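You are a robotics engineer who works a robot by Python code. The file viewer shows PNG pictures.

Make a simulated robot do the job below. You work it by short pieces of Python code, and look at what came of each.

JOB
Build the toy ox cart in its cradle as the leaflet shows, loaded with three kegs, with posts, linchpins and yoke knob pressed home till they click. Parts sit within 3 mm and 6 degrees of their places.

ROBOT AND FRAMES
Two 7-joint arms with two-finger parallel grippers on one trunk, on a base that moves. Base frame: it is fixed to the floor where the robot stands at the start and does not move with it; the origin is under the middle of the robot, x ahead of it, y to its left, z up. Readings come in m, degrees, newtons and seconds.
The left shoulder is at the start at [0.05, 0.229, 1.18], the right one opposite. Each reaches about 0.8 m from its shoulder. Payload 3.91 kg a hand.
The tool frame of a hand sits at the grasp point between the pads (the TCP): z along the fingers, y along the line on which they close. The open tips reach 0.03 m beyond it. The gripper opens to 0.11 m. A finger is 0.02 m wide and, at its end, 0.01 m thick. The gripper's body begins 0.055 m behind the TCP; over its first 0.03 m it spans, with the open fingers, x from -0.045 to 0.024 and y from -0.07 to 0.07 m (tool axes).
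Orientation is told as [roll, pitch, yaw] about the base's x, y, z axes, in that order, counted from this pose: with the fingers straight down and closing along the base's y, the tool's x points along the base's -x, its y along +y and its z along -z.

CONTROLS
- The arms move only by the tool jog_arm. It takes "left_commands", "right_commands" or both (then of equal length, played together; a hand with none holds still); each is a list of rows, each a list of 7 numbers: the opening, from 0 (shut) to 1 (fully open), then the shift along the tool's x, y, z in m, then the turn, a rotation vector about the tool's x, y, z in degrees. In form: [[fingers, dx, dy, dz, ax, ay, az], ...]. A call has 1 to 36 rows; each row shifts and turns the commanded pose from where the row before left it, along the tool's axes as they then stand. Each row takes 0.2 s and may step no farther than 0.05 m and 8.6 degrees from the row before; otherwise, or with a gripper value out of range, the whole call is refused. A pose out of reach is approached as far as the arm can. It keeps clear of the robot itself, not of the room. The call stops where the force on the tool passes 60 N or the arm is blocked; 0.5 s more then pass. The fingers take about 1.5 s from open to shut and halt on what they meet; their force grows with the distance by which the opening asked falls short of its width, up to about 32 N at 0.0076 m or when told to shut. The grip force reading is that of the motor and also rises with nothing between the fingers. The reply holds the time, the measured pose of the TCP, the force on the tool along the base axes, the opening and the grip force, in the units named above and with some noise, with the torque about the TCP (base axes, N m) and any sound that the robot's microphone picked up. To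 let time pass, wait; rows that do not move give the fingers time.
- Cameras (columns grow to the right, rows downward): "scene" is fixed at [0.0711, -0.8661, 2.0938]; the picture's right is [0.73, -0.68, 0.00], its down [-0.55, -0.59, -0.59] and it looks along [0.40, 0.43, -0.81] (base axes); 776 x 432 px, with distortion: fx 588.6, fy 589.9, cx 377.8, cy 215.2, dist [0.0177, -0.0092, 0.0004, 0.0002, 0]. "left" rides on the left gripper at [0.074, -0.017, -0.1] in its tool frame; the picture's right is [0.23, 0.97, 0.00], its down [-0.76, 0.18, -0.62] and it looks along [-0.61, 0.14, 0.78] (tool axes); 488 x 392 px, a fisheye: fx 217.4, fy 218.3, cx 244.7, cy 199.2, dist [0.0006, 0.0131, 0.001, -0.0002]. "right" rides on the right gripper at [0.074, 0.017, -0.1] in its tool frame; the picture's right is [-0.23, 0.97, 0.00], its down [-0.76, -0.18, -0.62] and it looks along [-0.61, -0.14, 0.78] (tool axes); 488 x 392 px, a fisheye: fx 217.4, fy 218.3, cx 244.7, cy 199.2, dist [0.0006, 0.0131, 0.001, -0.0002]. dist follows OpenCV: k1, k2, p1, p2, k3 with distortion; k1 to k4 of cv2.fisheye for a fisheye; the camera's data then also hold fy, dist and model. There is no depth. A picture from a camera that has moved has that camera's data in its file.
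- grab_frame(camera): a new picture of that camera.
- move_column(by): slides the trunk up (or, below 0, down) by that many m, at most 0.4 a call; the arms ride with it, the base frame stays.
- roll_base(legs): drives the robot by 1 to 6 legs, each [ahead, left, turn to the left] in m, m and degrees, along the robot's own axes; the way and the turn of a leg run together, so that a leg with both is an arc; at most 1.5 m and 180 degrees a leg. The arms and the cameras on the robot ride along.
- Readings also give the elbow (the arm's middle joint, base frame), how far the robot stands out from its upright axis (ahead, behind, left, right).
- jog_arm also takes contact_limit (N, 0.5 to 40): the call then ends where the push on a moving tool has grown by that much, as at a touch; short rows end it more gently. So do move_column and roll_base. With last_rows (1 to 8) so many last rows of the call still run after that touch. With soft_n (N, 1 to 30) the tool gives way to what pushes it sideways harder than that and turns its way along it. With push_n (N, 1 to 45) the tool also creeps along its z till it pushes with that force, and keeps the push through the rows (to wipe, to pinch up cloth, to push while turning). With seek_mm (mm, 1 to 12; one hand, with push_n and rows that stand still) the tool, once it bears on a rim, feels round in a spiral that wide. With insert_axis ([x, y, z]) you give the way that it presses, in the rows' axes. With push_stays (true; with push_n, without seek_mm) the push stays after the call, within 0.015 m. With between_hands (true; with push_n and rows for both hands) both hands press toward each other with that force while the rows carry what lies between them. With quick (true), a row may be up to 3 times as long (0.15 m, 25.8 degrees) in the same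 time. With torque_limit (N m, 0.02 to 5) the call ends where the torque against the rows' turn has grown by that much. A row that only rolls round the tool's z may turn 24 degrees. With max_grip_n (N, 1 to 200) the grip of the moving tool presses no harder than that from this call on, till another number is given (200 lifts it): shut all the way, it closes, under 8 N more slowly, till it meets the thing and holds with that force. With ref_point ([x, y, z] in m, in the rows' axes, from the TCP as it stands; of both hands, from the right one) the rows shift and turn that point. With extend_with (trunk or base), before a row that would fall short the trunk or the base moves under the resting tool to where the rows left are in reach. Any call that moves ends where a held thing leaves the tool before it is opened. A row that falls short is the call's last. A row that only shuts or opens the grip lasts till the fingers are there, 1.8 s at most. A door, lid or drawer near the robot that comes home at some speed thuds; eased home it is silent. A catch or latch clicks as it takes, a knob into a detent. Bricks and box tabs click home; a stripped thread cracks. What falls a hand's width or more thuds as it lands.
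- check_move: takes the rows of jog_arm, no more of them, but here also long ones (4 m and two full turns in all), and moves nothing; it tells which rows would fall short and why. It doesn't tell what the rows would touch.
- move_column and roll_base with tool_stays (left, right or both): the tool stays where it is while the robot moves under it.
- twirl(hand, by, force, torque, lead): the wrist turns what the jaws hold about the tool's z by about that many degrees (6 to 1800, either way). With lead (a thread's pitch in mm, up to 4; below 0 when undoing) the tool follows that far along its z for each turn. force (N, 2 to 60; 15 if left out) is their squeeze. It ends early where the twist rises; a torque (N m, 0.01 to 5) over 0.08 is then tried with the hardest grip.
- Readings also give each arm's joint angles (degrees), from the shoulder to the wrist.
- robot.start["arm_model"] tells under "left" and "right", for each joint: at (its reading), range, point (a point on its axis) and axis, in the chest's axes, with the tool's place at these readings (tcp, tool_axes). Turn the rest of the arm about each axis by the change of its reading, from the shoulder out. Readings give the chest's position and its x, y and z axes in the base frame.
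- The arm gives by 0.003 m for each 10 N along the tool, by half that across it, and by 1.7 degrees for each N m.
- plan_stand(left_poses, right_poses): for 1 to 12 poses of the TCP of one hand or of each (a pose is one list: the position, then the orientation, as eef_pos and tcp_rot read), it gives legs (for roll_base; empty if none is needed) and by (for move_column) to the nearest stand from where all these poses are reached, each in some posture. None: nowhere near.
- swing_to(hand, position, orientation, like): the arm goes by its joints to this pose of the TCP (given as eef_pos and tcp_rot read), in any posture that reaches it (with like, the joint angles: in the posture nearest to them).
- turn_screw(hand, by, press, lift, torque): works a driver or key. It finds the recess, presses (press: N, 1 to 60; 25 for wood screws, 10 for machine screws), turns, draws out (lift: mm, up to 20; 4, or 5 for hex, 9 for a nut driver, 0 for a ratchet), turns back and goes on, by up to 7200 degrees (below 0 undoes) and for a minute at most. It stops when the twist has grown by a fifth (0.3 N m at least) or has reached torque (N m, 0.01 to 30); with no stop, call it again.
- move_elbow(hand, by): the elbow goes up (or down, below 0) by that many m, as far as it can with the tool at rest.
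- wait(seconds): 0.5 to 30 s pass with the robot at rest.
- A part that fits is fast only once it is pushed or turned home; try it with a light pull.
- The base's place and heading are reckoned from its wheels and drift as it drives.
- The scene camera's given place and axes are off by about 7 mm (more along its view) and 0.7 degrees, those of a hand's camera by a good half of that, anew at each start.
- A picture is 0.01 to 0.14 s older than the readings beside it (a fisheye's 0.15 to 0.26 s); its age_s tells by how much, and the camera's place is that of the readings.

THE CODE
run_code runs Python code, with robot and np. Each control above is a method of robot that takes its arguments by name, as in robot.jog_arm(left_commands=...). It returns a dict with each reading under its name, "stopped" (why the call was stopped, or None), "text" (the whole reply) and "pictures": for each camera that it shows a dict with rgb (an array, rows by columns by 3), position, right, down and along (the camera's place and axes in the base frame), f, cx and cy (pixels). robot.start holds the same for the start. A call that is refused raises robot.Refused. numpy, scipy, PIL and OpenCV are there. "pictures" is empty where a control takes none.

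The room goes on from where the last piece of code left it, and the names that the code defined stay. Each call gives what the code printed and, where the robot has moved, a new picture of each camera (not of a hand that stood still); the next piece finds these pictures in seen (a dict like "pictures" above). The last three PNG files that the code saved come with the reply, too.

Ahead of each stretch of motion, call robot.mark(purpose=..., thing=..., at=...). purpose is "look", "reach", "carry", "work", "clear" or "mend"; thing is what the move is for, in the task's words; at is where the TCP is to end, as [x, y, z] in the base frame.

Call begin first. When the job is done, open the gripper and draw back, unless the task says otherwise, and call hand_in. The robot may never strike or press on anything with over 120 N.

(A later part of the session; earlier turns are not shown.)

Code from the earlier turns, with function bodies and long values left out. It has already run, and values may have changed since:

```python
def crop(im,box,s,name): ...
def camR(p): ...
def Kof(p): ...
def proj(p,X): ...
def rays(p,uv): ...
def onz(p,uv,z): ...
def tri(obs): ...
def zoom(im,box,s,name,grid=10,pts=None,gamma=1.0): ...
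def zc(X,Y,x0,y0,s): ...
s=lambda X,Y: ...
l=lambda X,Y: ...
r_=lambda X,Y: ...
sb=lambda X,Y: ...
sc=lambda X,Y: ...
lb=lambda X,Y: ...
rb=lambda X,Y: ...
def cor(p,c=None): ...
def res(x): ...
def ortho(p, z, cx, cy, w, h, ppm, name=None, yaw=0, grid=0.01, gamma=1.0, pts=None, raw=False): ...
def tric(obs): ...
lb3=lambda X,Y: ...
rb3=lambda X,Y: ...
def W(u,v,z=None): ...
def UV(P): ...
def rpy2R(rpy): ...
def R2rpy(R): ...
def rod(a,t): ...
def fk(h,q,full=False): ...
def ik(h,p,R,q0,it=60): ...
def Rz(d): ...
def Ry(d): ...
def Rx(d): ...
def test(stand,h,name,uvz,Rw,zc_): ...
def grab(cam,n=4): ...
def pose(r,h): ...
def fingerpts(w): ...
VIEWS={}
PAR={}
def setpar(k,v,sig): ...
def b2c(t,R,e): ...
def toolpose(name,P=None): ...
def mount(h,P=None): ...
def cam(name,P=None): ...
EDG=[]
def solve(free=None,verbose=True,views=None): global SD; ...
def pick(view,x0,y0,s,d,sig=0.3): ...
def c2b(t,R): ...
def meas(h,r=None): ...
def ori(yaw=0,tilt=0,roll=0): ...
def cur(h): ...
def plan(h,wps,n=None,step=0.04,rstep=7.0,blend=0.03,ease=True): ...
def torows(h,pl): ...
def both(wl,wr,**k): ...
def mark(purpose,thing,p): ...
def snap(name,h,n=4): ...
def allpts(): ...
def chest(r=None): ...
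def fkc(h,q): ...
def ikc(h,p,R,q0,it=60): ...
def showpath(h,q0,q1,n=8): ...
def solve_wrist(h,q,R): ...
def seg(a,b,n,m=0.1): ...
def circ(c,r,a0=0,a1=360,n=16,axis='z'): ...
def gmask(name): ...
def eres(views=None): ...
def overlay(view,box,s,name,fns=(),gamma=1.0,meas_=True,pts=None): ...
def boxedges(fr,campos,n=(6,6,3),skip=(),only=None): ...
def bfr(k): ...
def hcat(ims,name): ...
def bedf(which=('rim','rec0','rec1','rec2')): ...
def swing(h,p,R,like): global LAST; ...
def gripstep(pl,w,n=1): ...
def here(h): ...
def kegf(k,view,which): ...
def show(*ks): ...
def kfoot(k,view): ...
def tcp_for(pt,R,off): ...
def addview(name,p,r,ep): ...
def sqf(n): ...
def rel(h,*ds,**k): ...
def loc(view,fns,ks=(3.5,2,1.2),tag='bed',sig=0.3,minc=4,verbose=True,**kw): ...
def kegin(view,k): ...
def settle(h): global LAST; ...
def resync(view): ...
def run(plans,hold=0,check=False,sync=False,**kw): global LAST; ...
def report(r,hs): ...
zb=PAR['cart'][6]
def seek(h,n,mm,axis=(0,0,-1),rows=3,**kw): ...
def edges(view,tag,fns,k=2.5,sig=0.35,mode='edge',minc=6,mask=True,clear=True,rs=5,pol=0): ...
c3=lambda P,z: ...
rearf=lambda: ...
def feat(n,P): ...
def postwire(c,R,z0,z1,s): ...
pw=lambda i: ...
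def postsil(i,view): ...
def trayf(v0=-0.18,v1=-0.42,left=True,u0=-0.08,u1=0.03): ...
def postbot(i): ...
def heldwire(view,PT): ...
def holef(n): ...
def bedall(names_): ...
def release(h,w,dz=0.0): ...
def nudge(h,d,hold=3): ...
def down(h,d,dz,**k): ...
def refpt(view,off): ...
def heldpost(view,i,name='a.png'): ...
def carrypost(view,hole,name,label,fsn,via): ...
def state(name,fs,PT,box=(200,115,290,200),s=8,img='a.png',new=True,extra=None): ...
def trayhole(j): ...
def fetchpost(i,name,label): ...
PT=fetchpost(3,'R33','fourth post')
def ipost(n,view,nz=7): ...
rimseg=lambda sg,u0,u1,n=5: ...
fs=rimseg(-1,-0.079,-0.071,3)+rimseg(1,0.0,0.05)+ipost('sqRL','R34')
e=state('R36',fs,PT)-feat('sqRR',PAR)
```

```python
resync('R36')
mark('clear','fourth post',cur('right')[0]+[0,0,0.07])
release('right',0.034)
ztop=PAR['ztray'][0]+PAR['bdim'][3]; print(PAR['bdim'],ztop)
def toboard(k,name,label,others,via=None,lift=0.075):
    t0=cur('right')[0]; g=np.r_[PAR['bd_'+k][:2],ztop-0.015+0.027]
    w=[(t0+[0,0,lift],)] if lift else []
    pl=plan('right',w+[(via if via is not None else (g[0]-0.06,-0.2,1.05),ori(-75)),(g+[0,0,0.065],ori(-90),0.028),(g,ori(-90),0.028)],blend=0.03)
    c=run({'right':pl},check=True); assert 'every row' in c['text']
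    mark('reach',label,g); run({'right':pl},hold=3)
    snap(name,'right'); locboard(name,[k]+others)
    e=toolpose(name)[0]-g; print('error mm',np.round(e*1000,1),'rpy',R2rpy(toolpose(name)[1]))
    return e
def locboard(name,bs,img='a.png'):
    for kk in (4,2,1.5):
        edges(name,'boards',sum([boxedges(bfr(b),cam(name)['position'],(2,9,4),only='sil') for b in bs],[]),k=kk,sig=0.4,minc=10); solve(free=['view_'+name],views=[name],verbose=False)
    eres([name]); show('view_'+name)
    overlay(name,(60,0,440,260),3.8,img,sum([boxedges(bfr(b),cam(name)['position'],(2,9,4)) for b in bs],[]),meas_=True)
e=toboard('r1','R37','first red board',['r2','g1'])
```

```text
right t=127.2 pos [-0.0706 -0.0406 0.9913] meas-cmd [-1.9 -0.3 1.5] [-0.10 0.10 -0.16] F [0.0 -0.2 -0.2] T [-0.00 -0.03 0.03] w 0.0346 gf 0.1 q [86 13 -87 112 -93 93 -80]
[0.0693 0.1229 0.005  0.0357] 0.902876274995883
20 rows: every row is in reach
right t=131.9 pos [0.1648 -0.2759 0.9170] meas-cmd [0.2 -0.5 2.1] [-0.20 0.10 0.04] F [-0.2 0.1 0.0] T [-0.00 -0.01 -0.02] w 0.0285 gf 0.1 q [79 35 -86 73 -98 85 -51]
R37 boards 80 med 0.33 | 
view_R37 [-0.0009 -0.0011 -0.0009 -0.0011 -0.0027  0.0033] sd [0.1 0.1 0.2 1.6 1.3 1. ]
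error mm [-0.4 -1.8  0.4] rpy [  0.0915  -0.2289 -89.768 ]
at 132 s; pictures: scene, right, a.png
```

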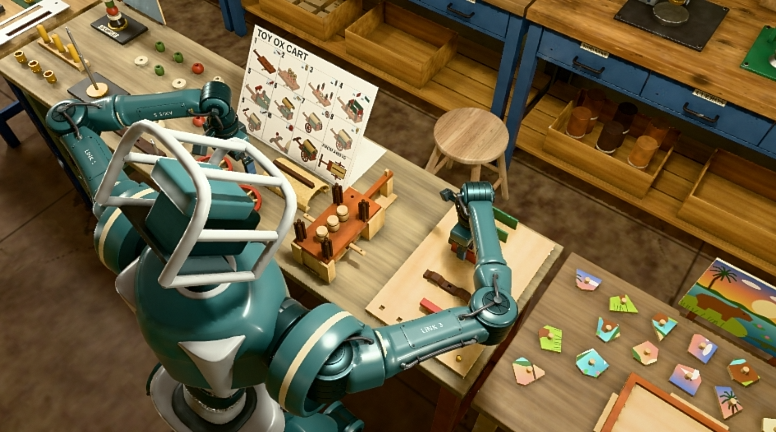

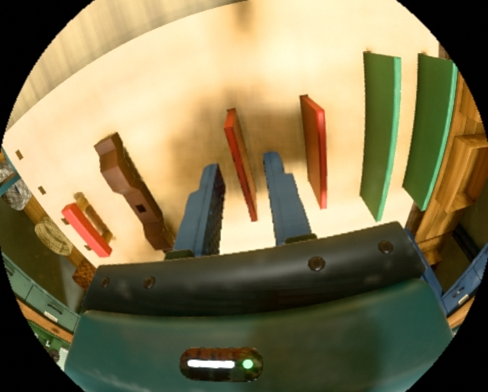

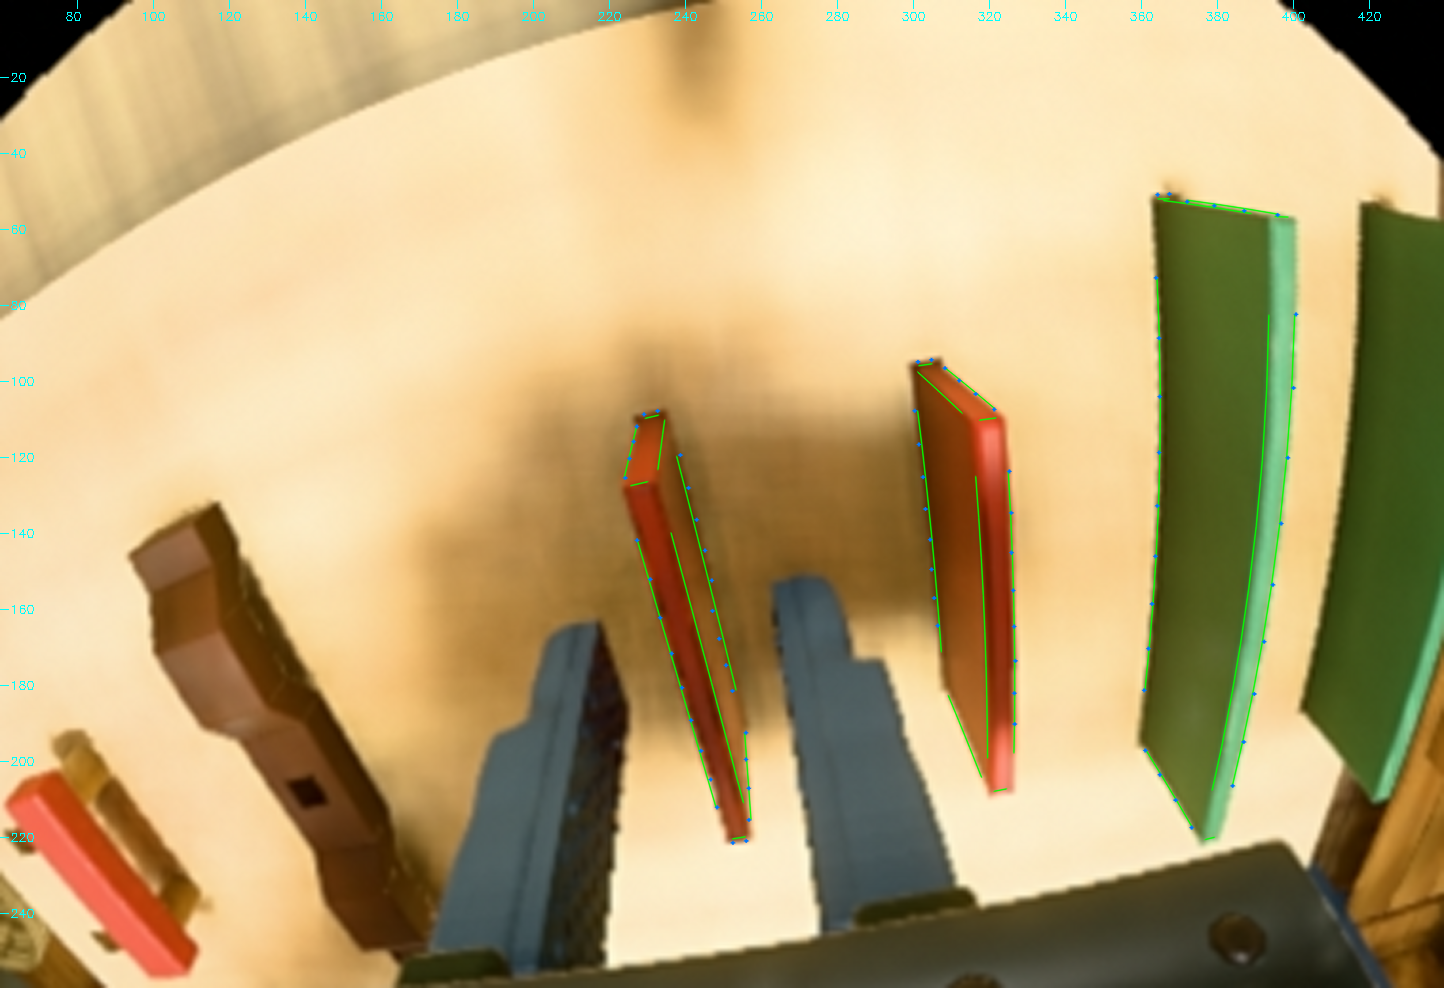

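```python
resync('R37'); mark('reach','first red board',cur('right')[0])
run({'right':[(cur('right')[0]+[0.0003,0.001,0],cur('right')[1],0.0)]*2},hold=3,max_grip_n=200)
snap('R38','right'); locboard('R38',['r2','g1'],img='b.png')
def boardin(view,k):
    t,R=toolpose(view); o=R.T@(np.r_[PAR['bd_'+k][:2],ztop]-t); print('board top centre in tool',o); return o
BT=boardin('R38','r1'); resync('R38')
def carryboard(BT,tgt,R,via,label,H=0.048,clear=0.006):
    t0=cur('right')[0]; tp=tcp_for([tgt[0],tgt[1],zb+0.063+clear+H],R,BT*[1,0,1])
    pl=plan('right',[(t0+[0,0,0.10],),via,(tp+[0,0,0.025],R),(tp,R)],blend=0.035)
    c=run({'right':pl},check=True); assert 'every row' in c['text']
    mark('carry',label,tp); run({'right':pl},hold=4)
carryboard(BT,(0.0678,0),ori(-90),((0.11,-0.16,1.085),),'first red board')
R39=snap('R39','right')
overlay('R39',(90,0,400,260),4.6,'a.png',sum([ipost(n,'R39') for n in ('sqFL','sqFR','sqRL','sqRR')],[]),pts=allpts(),gamma=0.8);
```

```text
right t=133.0 pos [0.1650 -0.2742 0.9154] meas-cmd [0.5 2.0 0.1] [-0.20 0.10 0.04] F [0.0 0.0 -0.2] T [-0.01 0.02 0.01] w 0.004 gf 31.6 q [79 35 -86 73 -98 85 -51]
R38 boards 58 med 0.27 | 
view_R38 [-0.0012 -0.0027 -0.0013 -0.0014 -0.0032  0.001 ] sd [0.1 0.2 0.2 1.6 1.4 1.1]
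board top centre in tool [0.0016 0.0004 0.0107]
14 rows: every row is in reach
right t=136.7 pos [0.0666 -0.0003 1.0644] meas-cmd [-1.2 1.3 -0.1] [-0.20 0.10 0.04] F [0.1 0.3 -0.4] T [-0.02 0.02 -0.02] w 0.004 gf 31.2 q [95 2 -83 75 -87 98 -16]
at 137 s; pictures: scene, right, b.png, a.png
```

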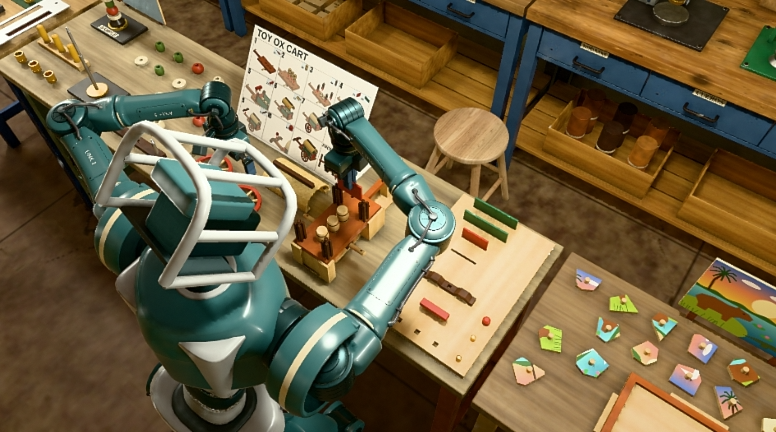

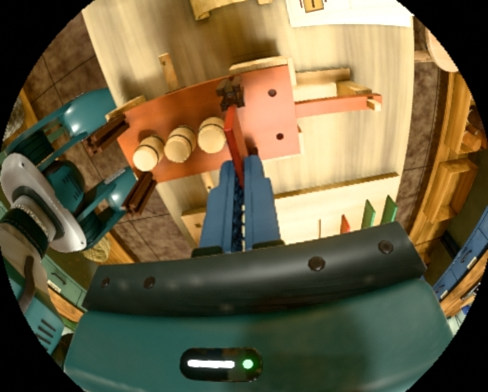

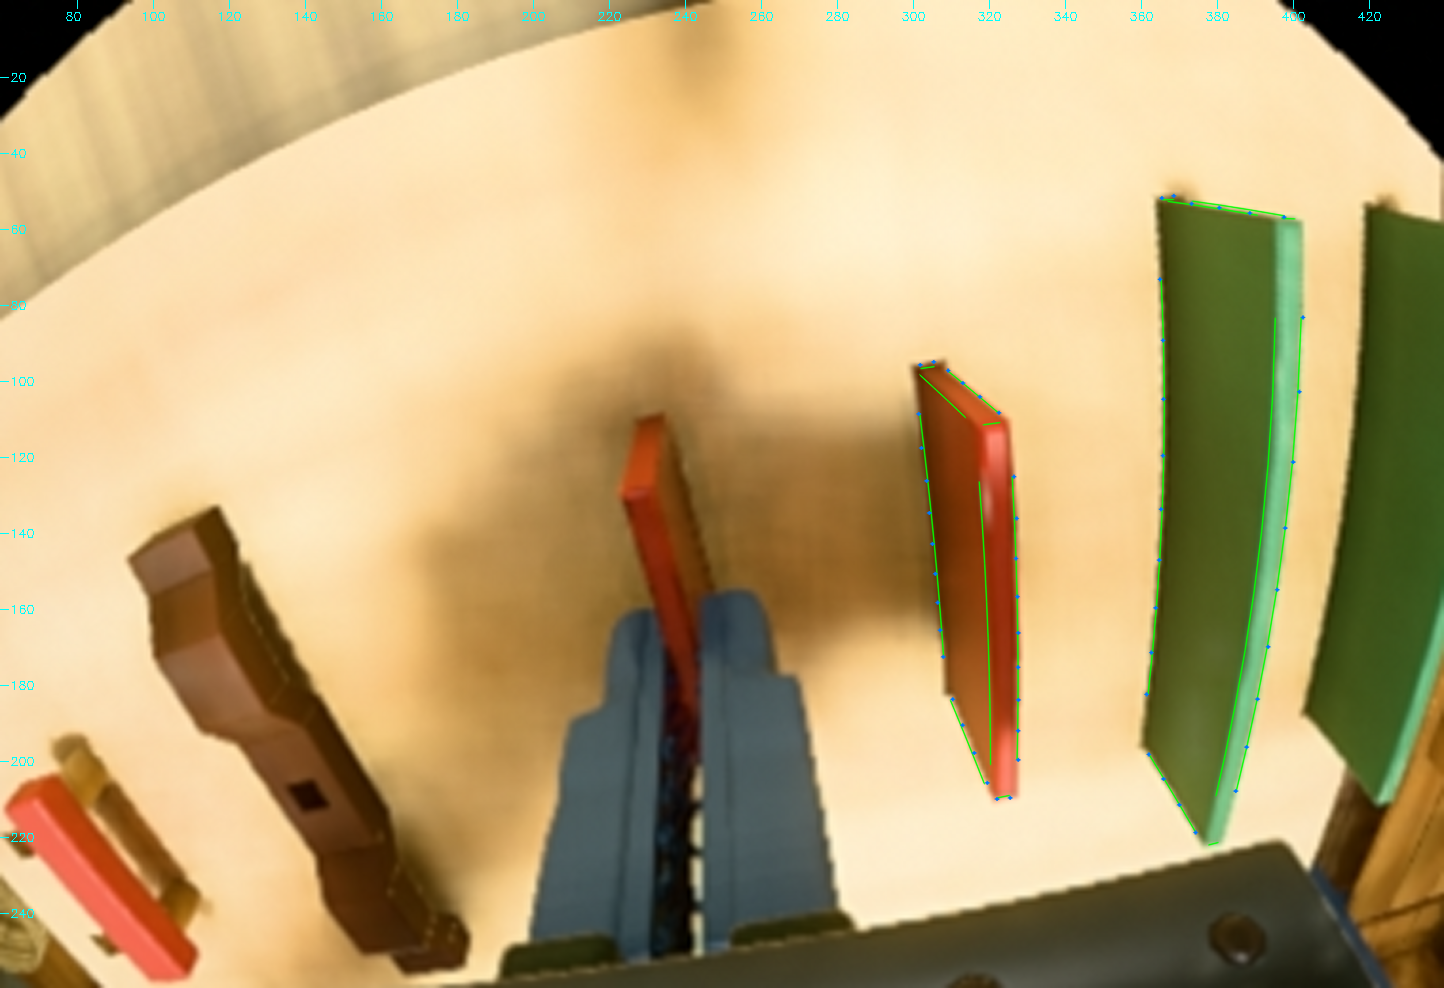

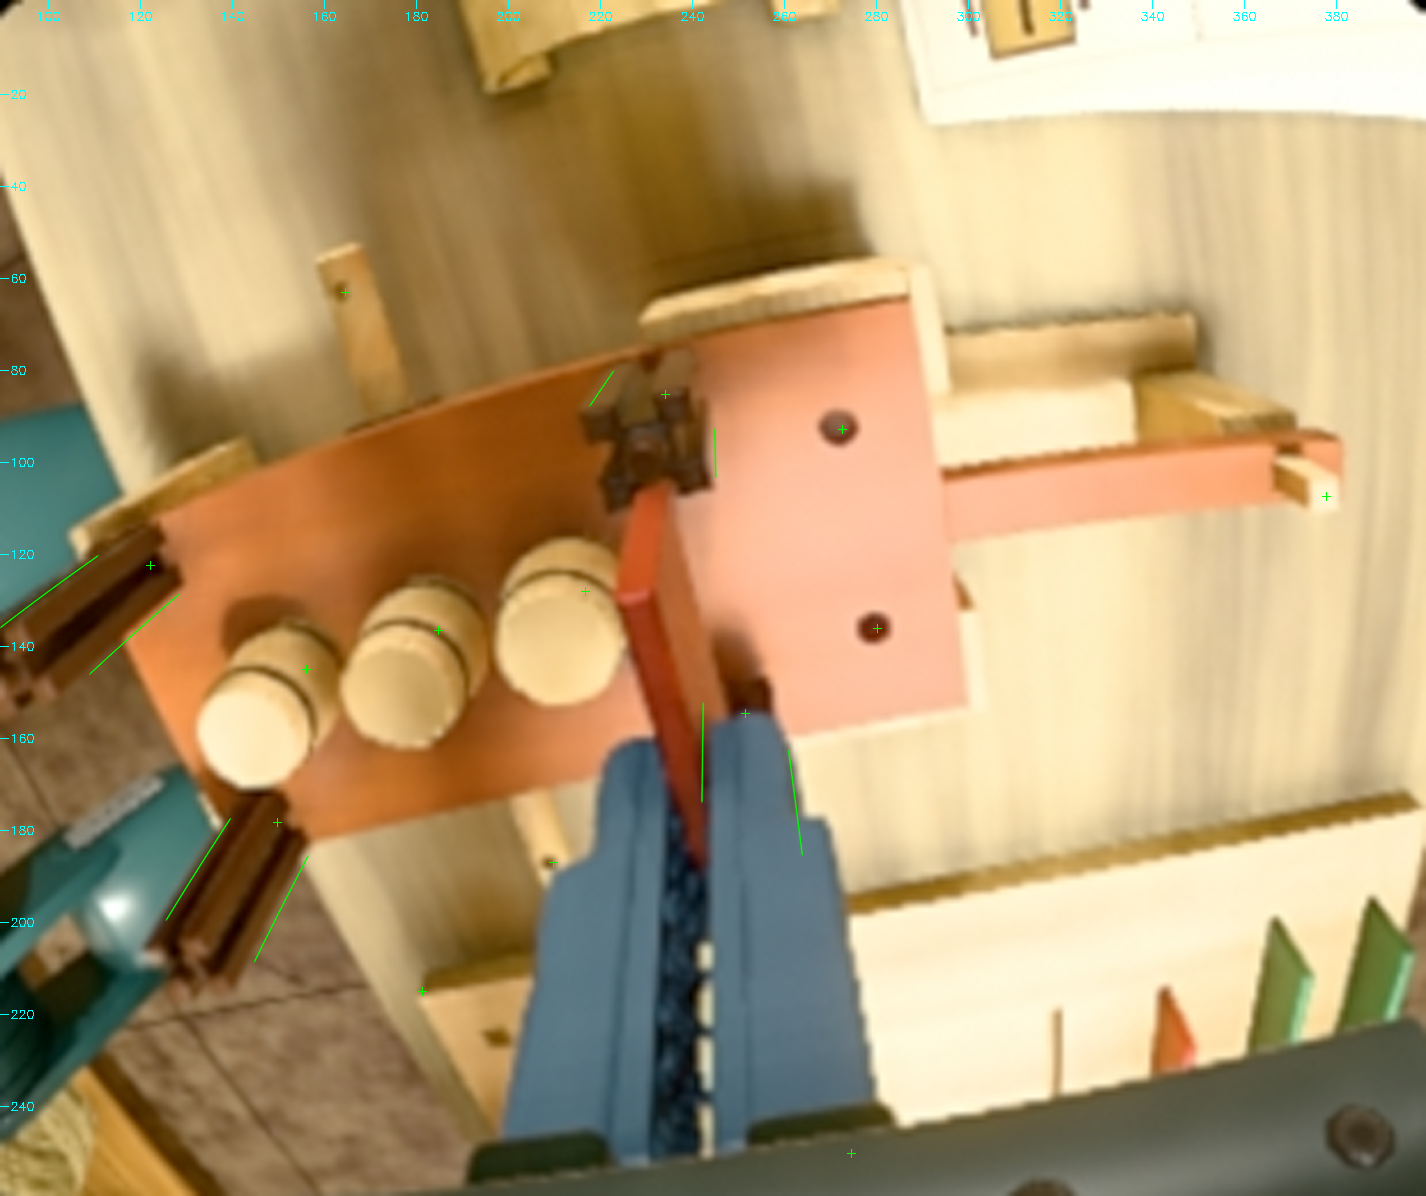

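```python
def heldboard(view,BT,L,img='b.png',box=(205,80,275,175),H0=0.046,sH=0.003):
    setpar('hb',[BT[0],0,H0],[0.0007,0.0004,sH])
    def fr(P):
        t,R=toolpose(view,P); x,y,H=P['hb']; return t+R@np.array([x,y,BT[2]+H/2]),R,np.array([L/2,0.0025,H/2])
    def e_(a,b,n):
        def f(P):
            c,R,hs=fr(P); return c+seg(np.array(a)*hs,np.array(b)*hs,n,0.2)@R.T
        return f
    fs=[e_((1,-1,1),(1,1,1),3),e_((1,-1,-1),(1,-1,1),6),e_((1,-1,-1),(0.35,-1,-1),5),e_((1,1,1),(0.2,1,1),5),e_((1,-1,-1),(1,1,-1),3)]
    for k in (3,1.5):
        edges(view,'held',fs,k=k,mask=False,minc=4); solve(free=['hb'],views=[view],verbose=False)
    show('hb'); eres([view]); overlay(view,box,11,img,fs,gamma=0.7); EDG[:]=[e for e in EDG if e[5]!='held']
    x,y,H=PAR['hb']; return np.array([x,y,BT[2]+H])
fs=bedall(['seatL','seatR','axL'])+rimseg(1,-0.05,0.05,8)+rimseg(-1,-0.05,0.02)+sum([ipost(n,'R39') for n in ('sqFL','sqRL','sqRR')],[])
loc('R39',fs,ks=(2.5,1.5))
BB=heldboard('R39',BT,0.0698)
e=refpt('R39',BB)-[0.0678,0,zb]; print('board bottom centre error mm',e*1000,'rpy',R2rpy(toolpose('R39')[1]))
def ribs(n):
    c=feat(n,PAR)+[0,0,0.063]; g=0.0031
    return [c+np.array([[sa*g,sb*g*1.6,0],[sa*g,sb*0.009,0],[sa*0.009,sb*0.009,0],[sa*0.009,sb*g,0],[sa*g*1.6,sb*g,0]]) for sa in (1,-1) for sb in (1,-1)]
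overlay('R39',(205,70,265,135),14,'a.png',ribs('sqFL'),gamma=0.6,meas_=False);
```

```text
R39 bed 80 med 0.20 | 
view corr [ 1.2 -0.8 -0.8] [0.04 0.03 0.06] tool [ 0.0687 -0.0007  1.063 ]
hb [ 0.0008 -0.0001  0.0517] sd [0.1 0.1 0.9]
R39 bed 80 med 0.20 | R39 held 22 med 0.60 | 
board bottom centre error mm [ 0.6321 -0.0354 63.8048] rpy [ -0.125   -0.1643 -89.8798]
at 137 s; pictures: b.png, a.png
```

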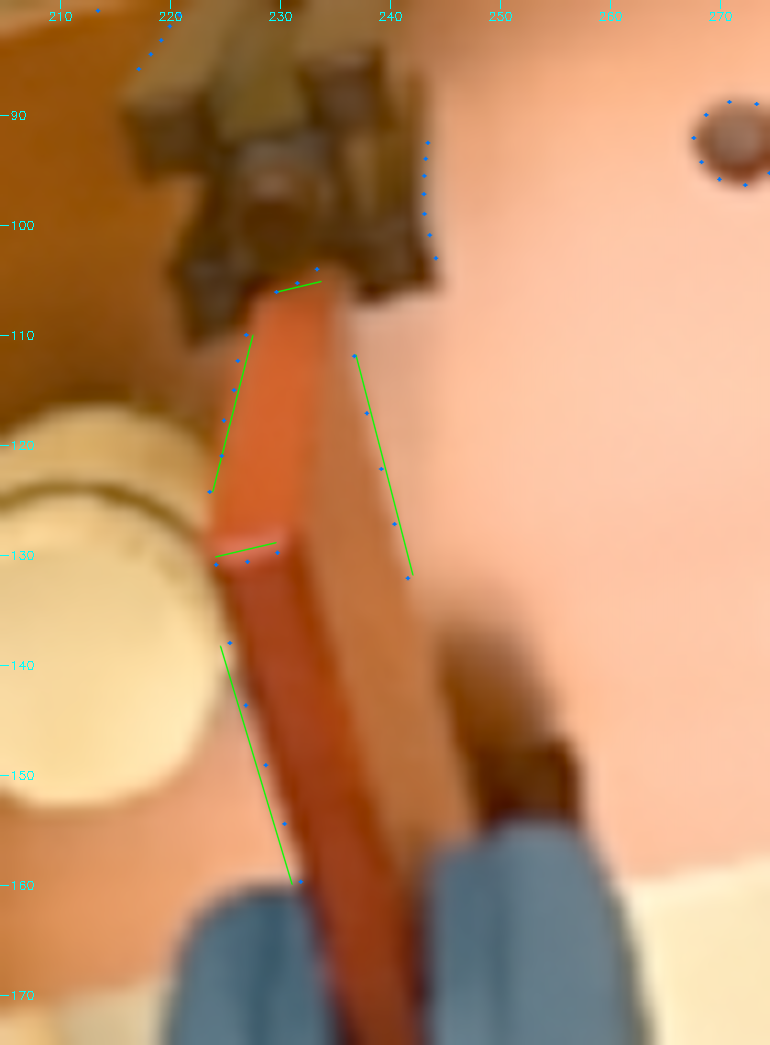

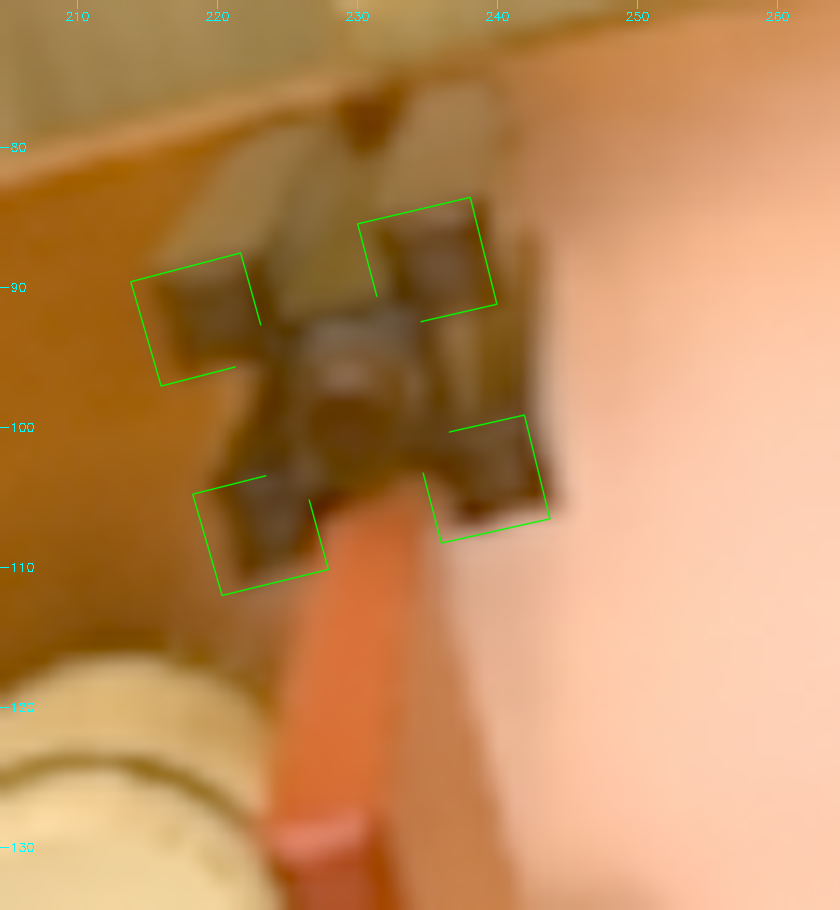

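```python
resync('R39'); BB=np.array([0.0015,0,BT[2]+0.0495])
e=refpt('R39',BB)-[0.0678,0,zb]; print(e*1000)
mark('carry','first red board',cur('right')[0]-e)
run({'right':down('right',(-0.0002,-0.0007),e[2]+0.005,step=0.004,first=0.0005)},contact_limit=6); settle('right')
snap('R40','right'); loc('R40',bedall(['seatL','seatR','axL'])+rimseg(1,-0.05,0.05,8)+sum([ipost(n,'R40') for n in ('sqFL','sqRL')],[]),ks=(3,1.5))
print('bottom error mm',(refpt('R40',BB)-[0.0678,0,zb])*1000)
zoom(VIEWS['R40']['p'],(170,70,320,200),8,'a.png',gamma=0.7);
```

```text
[ 0.7848  0.6552 66.0043]
right t=138.2 pos [0.0669 0.0003 1.0605] meas-cmd [-1.6 1.7 68.5] [-0.20 -0.10 0.14] F [-0.2 0.1 0.6] T [0.00 0.00 0.04] w 0.004 gf 32.0 q [94 2 -83 76 -88 98 -16]
   ['heard: pop', "stopped in row 5 (right hand): the force on the tool changed by as much as was asked; the commanded pose now lies on the row's line, as far along as the tool got"]
right t=138.7 pos [0.0668 0.0003 1.0605] meas-cmd [-0.1 0.0 0.0] [-0.20 -0.10 0.14] F [0.2 -0.1 -0.1] T [0.00 -0.04 -0.04] w 0.004 gf 32.2 q [94 2 -83 76 -88 98 -16]
R40 bed 64 med 0.28 | 
view corr [-0.2 -0.6 -0.4] [ 0.04 -0.08 -0.05] tool [ 0.0676 -0.0003  1.0592]
bottom error mm [ 0.0456  1.1021 62.2271]
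at 139 s; pictures: scene, right, a.png
```

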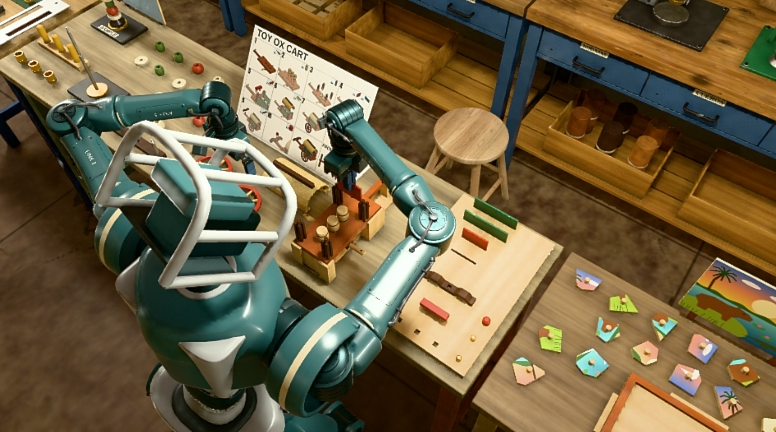

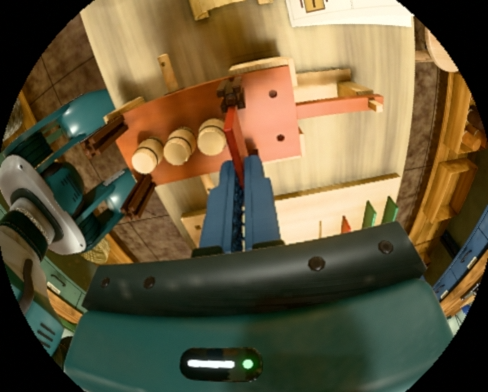

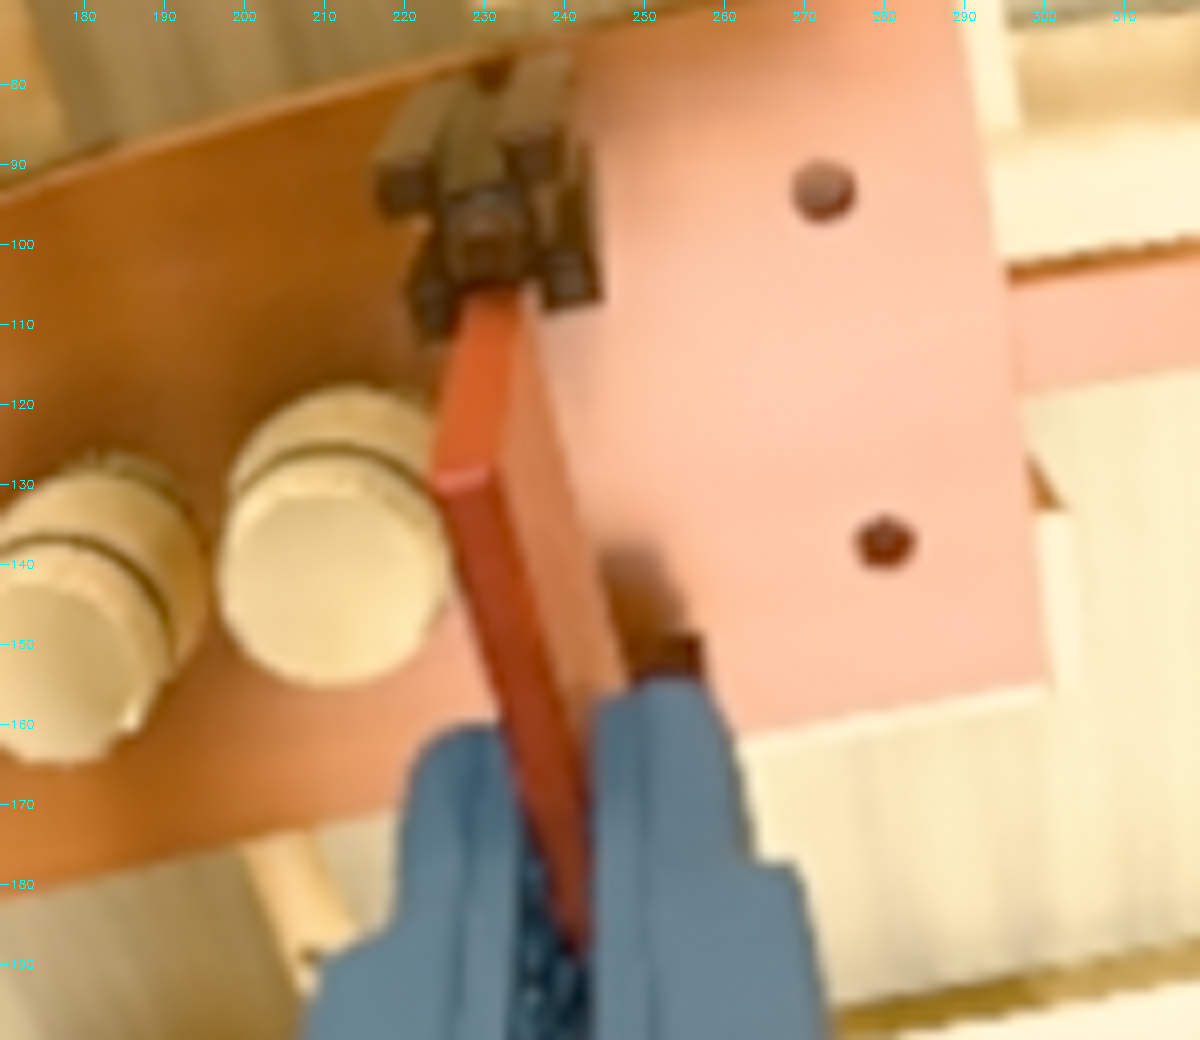

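```python
S5=snap('S5','scene',8)
def ipw(n): return postwire(feat(n,PAR),np.eye(3),0,0.063,0.009)
a=overlay('R39',(205,68,260,125),13,None,ribs('sqFL')+ipw('sqFL')[4:5],gamma=0.6,meas_=False)
b=overlay('R40',(205,68,260,125),13,None,ribs('sqFL')+ipw('sqFL')[4:5],gamma=0.6,meas_=False)
hcat([a,b],'a.png')
overlay('S5',(285,170,390,270),10,'b.png',sum([ipw(n) for n in ('sqFL','sqFR','sqRL','sqRR')],[]),gamma=0.6)
a=overlay('R39',(75,100,175,225),7,None,sum([ipw(n) for n in ('sqRL','sqRR')],[]),gamma=0.6,meas_=False)
b=overlay('R40',(75,100,175,225),7,None,sum([ipw(n) for n in ('sqRL','sqRR')],[]),gamma=0.6,meas_=False)
hcat([a,b],'c.png')
```

```text
at 139 s; pictures: a.png, b.png, c.png
```

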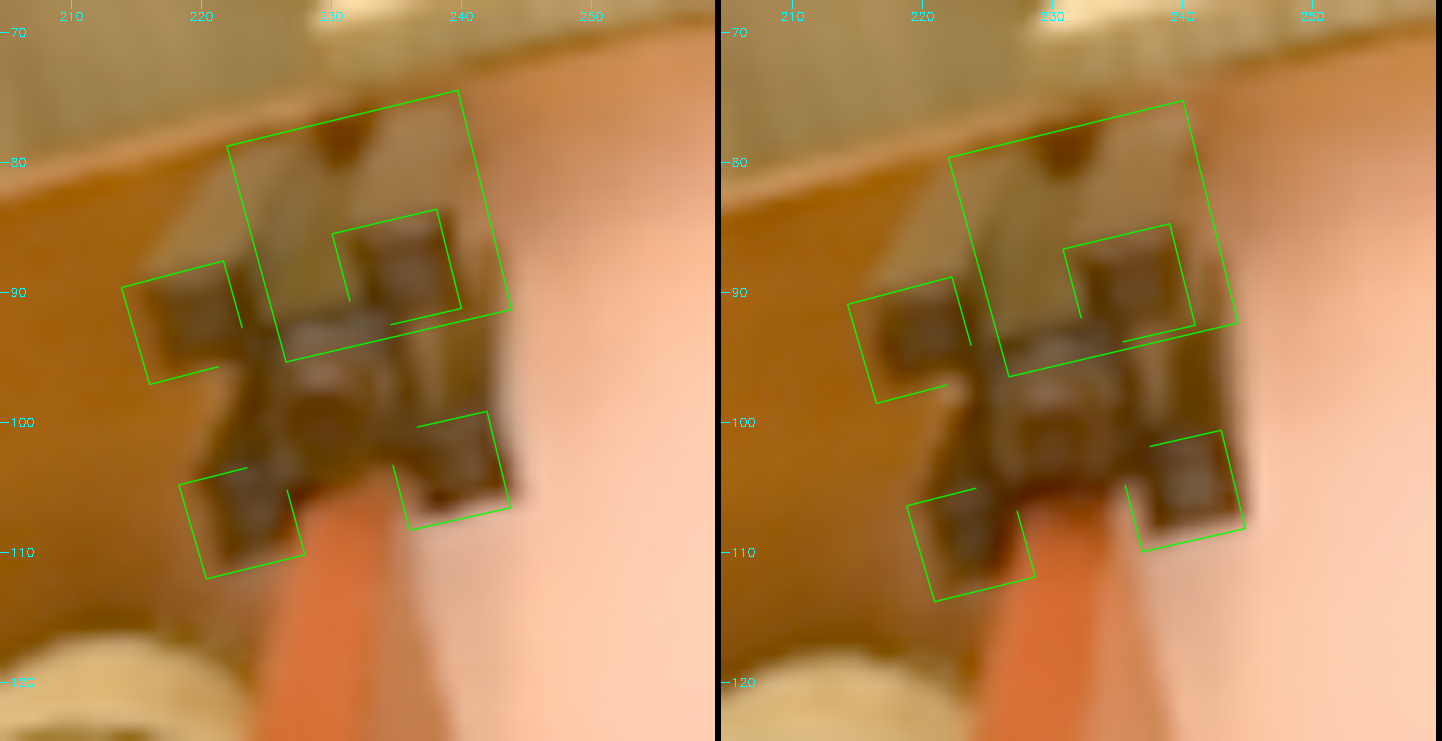

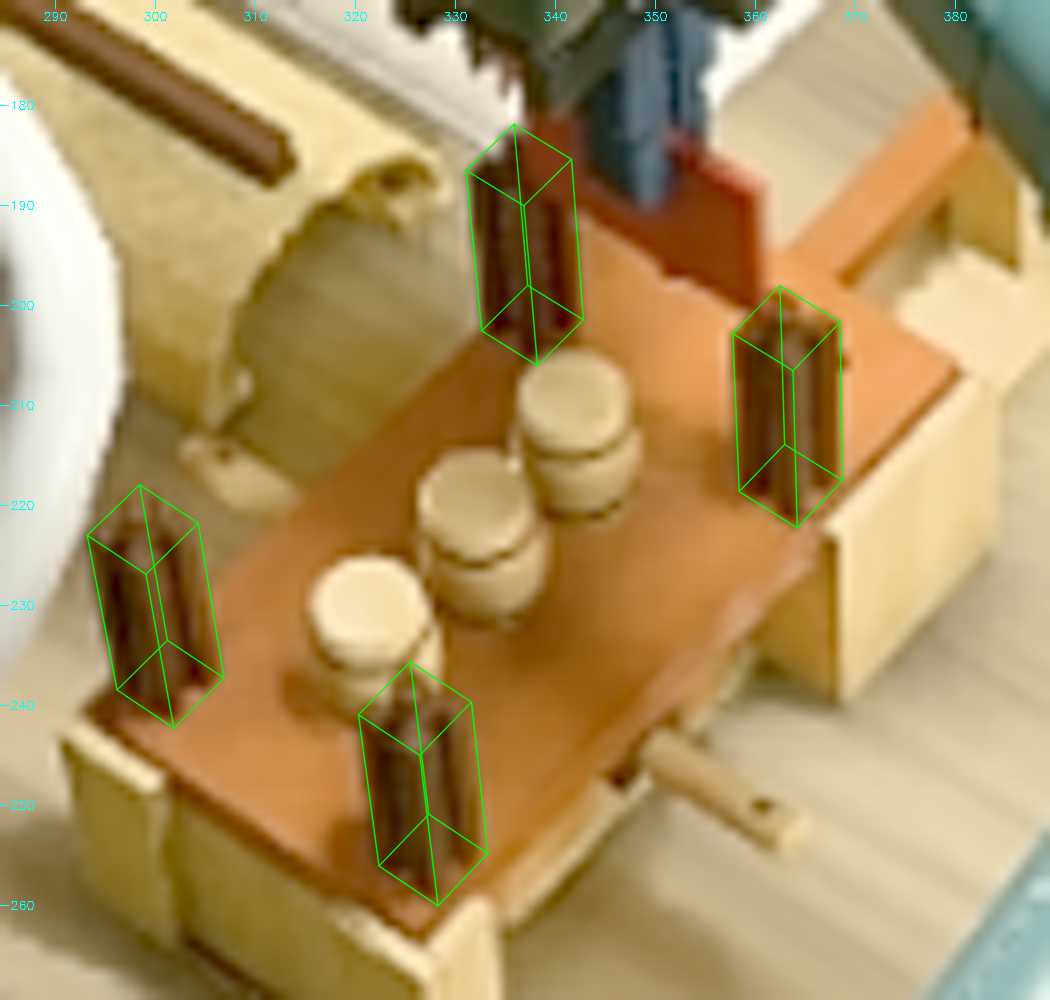

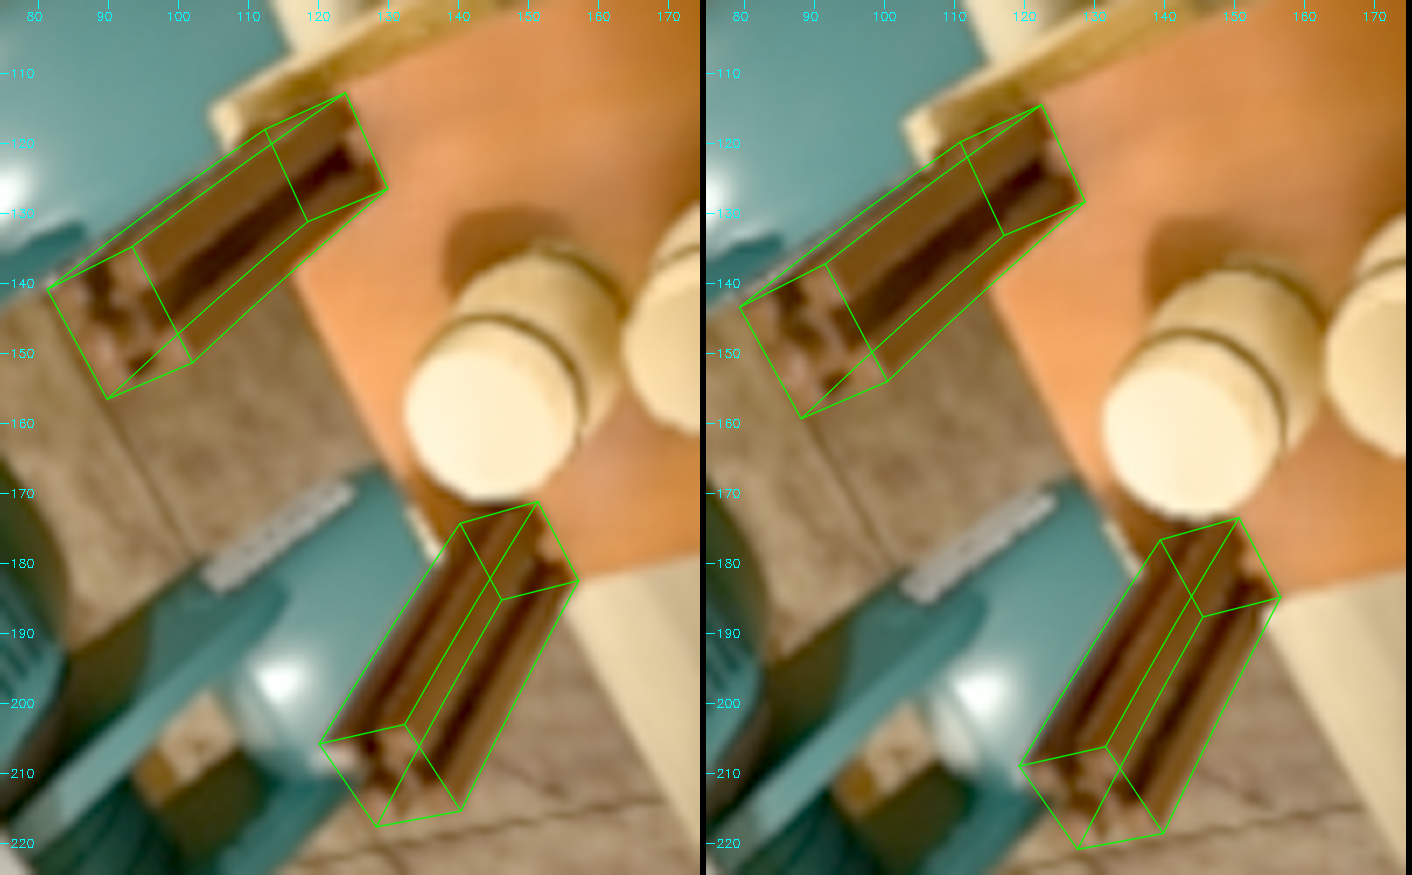

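```python
resync('R40'); t0=cur('right')[0]; pre=feat('sqFL',PAR)+[0,0,0.112]
wl=[((-0.03,0.23,1.07),),((0.05,0.10,1.075),ori(0),0.05),(pre,ori(0),0.04)]
wr=[(t0+[0,0,0.03],),((0.08,-0.26,1.09),)]
pr=plan('right',wr,blend=0.03); pl_=plan('left',wl,blend=0.03)
pl_=here('left')*4+pl_
c=run({'left':pl_,'right':pr},check=True); assert 'every row' in c['text']
mark('mend','front left post (heard a pop)',pre); run({'left':pl_,'right':pr},hold=4)
snap('L3','left')
overlay('L3',(120,0,420,250),4.8,'a.png',sum([ipw(n) for n in ('sqFL','sqFR','sqRL','sqRR')],[]),pts=allpts(),gamma=0.8);
```

```text
13 rows: every row is in reach
left t=142.1 pos [0.0676 0.0400 1.0465] meas-cmd [-0.1 -0.8 -2.3] [0.10 0.00 0.04] F [0.1 -0.2 0.0] T [0.01 -0.03 -0.02] w 0.0396 gf 0.0 q [105 29 -100 96 -77 86 -116]
right t=142.1 pos [0.0795 -0.2611 1.0923] meas-cmd [-0.5 -1.1 2.3] [-0.30 -0.00 0.04] F [0.1 0.0 -0.3] T [-0.01 -0.02 0.01] w 0.004 gf 32.0 q [98 44 -83 96 -83 102 -35]
at 142 s; pictures: scene, right, left, a.png
```

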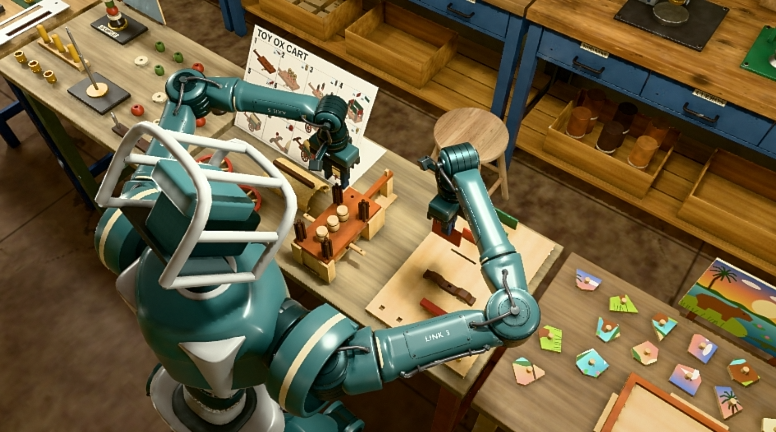

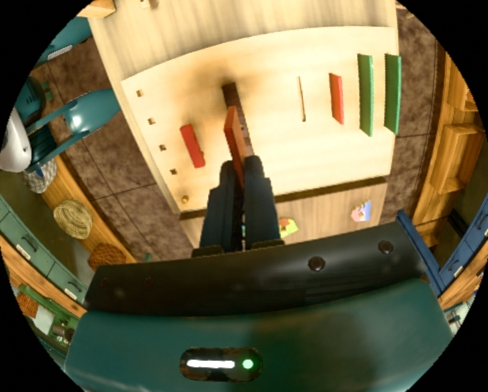

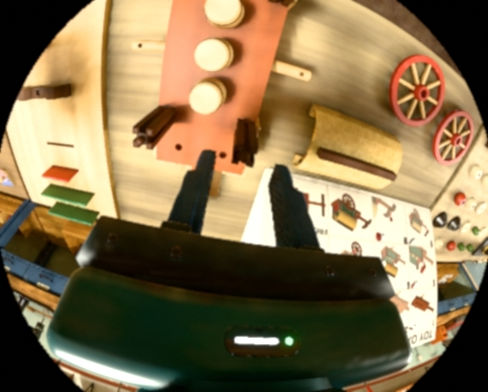

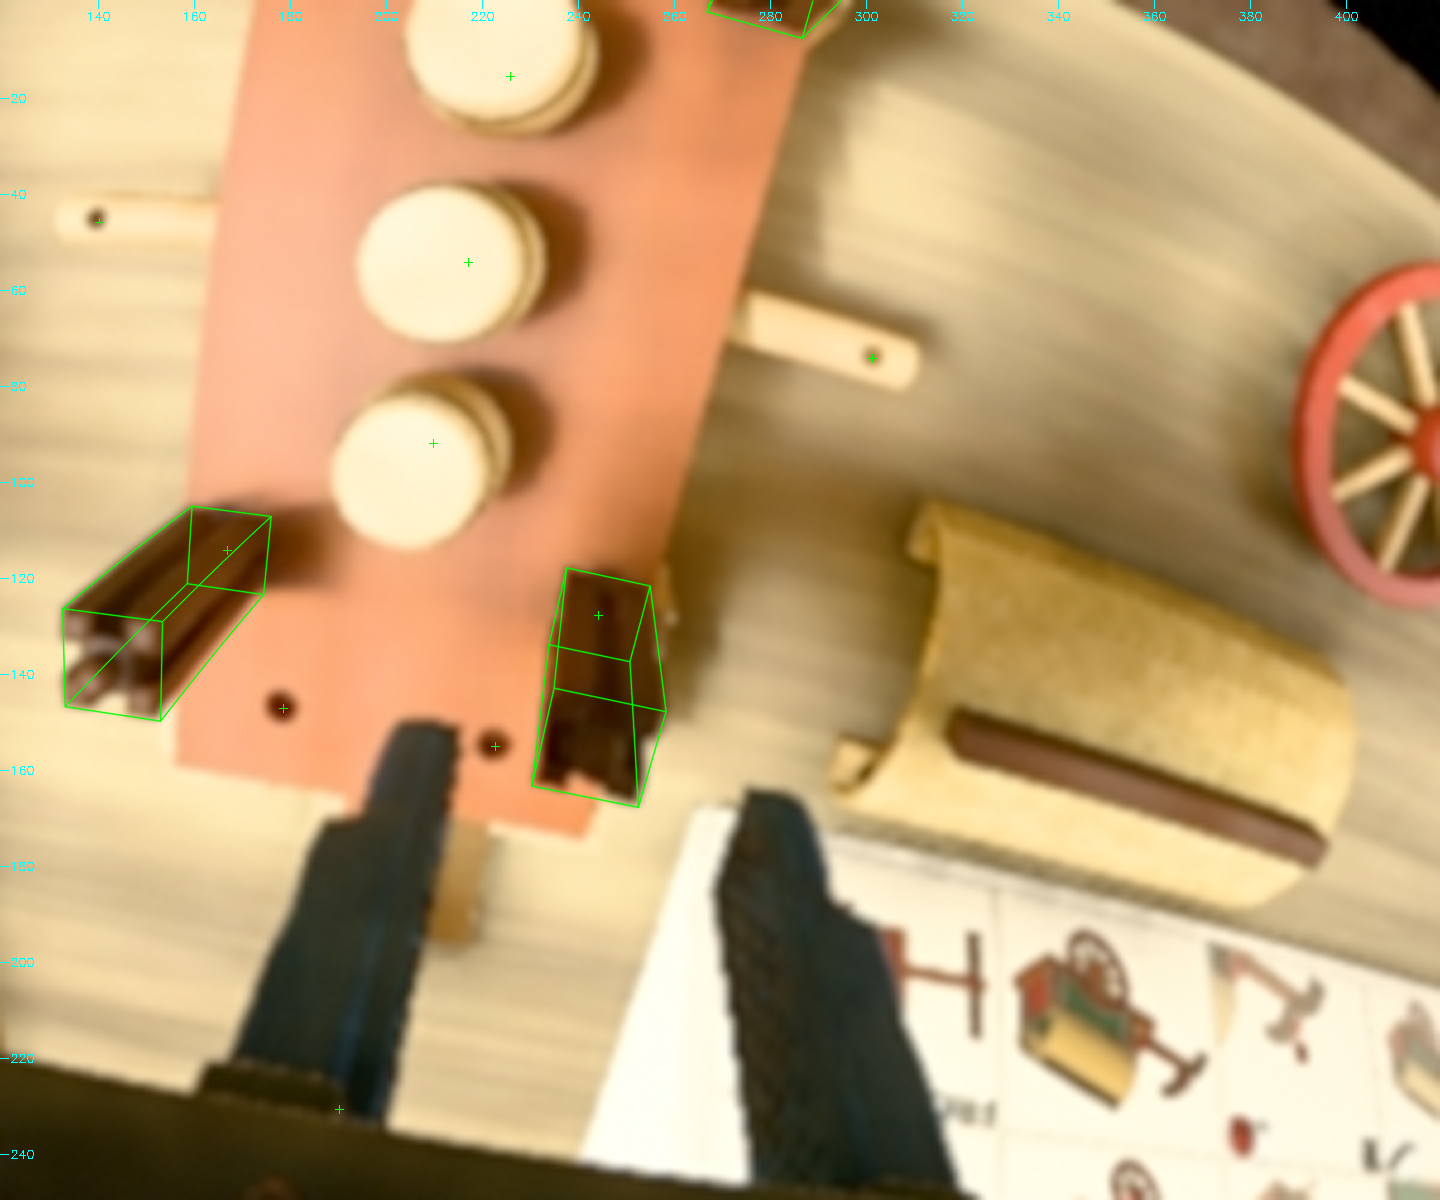

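```python
fsL=lambda v:bedall(['seatR','axL','axR'])+rimseg(1,-0.03,0.04,8)+rimseg(-1,-0.03,0.04,8)+ipost('sqFR',v)
loc('L3',fsL('L3')+holef('seatL'),ks=(2.5,1.5)); resync('L3')
g=feat('sqFL',PAR)+[0,0,0.058]
run({'left':plan('left',[(g,ori(0),0.032)],step=0.02)},hold=4)
snap('L4','left'); loc('L4',fsL('L4'),ks=(3,1.5)); e=toolpose('L4')[0]-g; print(e*1000,R2rpy(toolpose('L4')[1]))
overlay('L4',(110,40,330,240),6,'a.png',sum([ipw(n) for n in ('sqFL','sqFR')],[]),pts=allpts(),gamma=0.7);
```

```text
L3 bed 70 med 0.22 | 
view corr [ 0.2  0.2 -0.6] [ 0.09 -0.09  0.15] tool [0.0682 0.0402 1.0455]
left t=143.8 pos [0.0675 0.0405 0.9990] meas-cmd [-0.3 -0.4 4.2] [-0.20 -0.20 -0.06] F [0.2 0.3 -0.1] T [-0.02 -0.02 0.01] w 0.0323 gf 0.0 q [100 29 -102 97 -82 82 -114]
L4 bed 60 med 0.21 | 
view corr [-0.7 -1.5 -0.8] [ 0.06 -0.04  0.13] tool [0.0661 0.039  0.9977]
[-1.6818 -1.8924  2.8606] [-0.1345 -0.1395  0.0588]
at 144 s; pictures: scene, left, a.png
```

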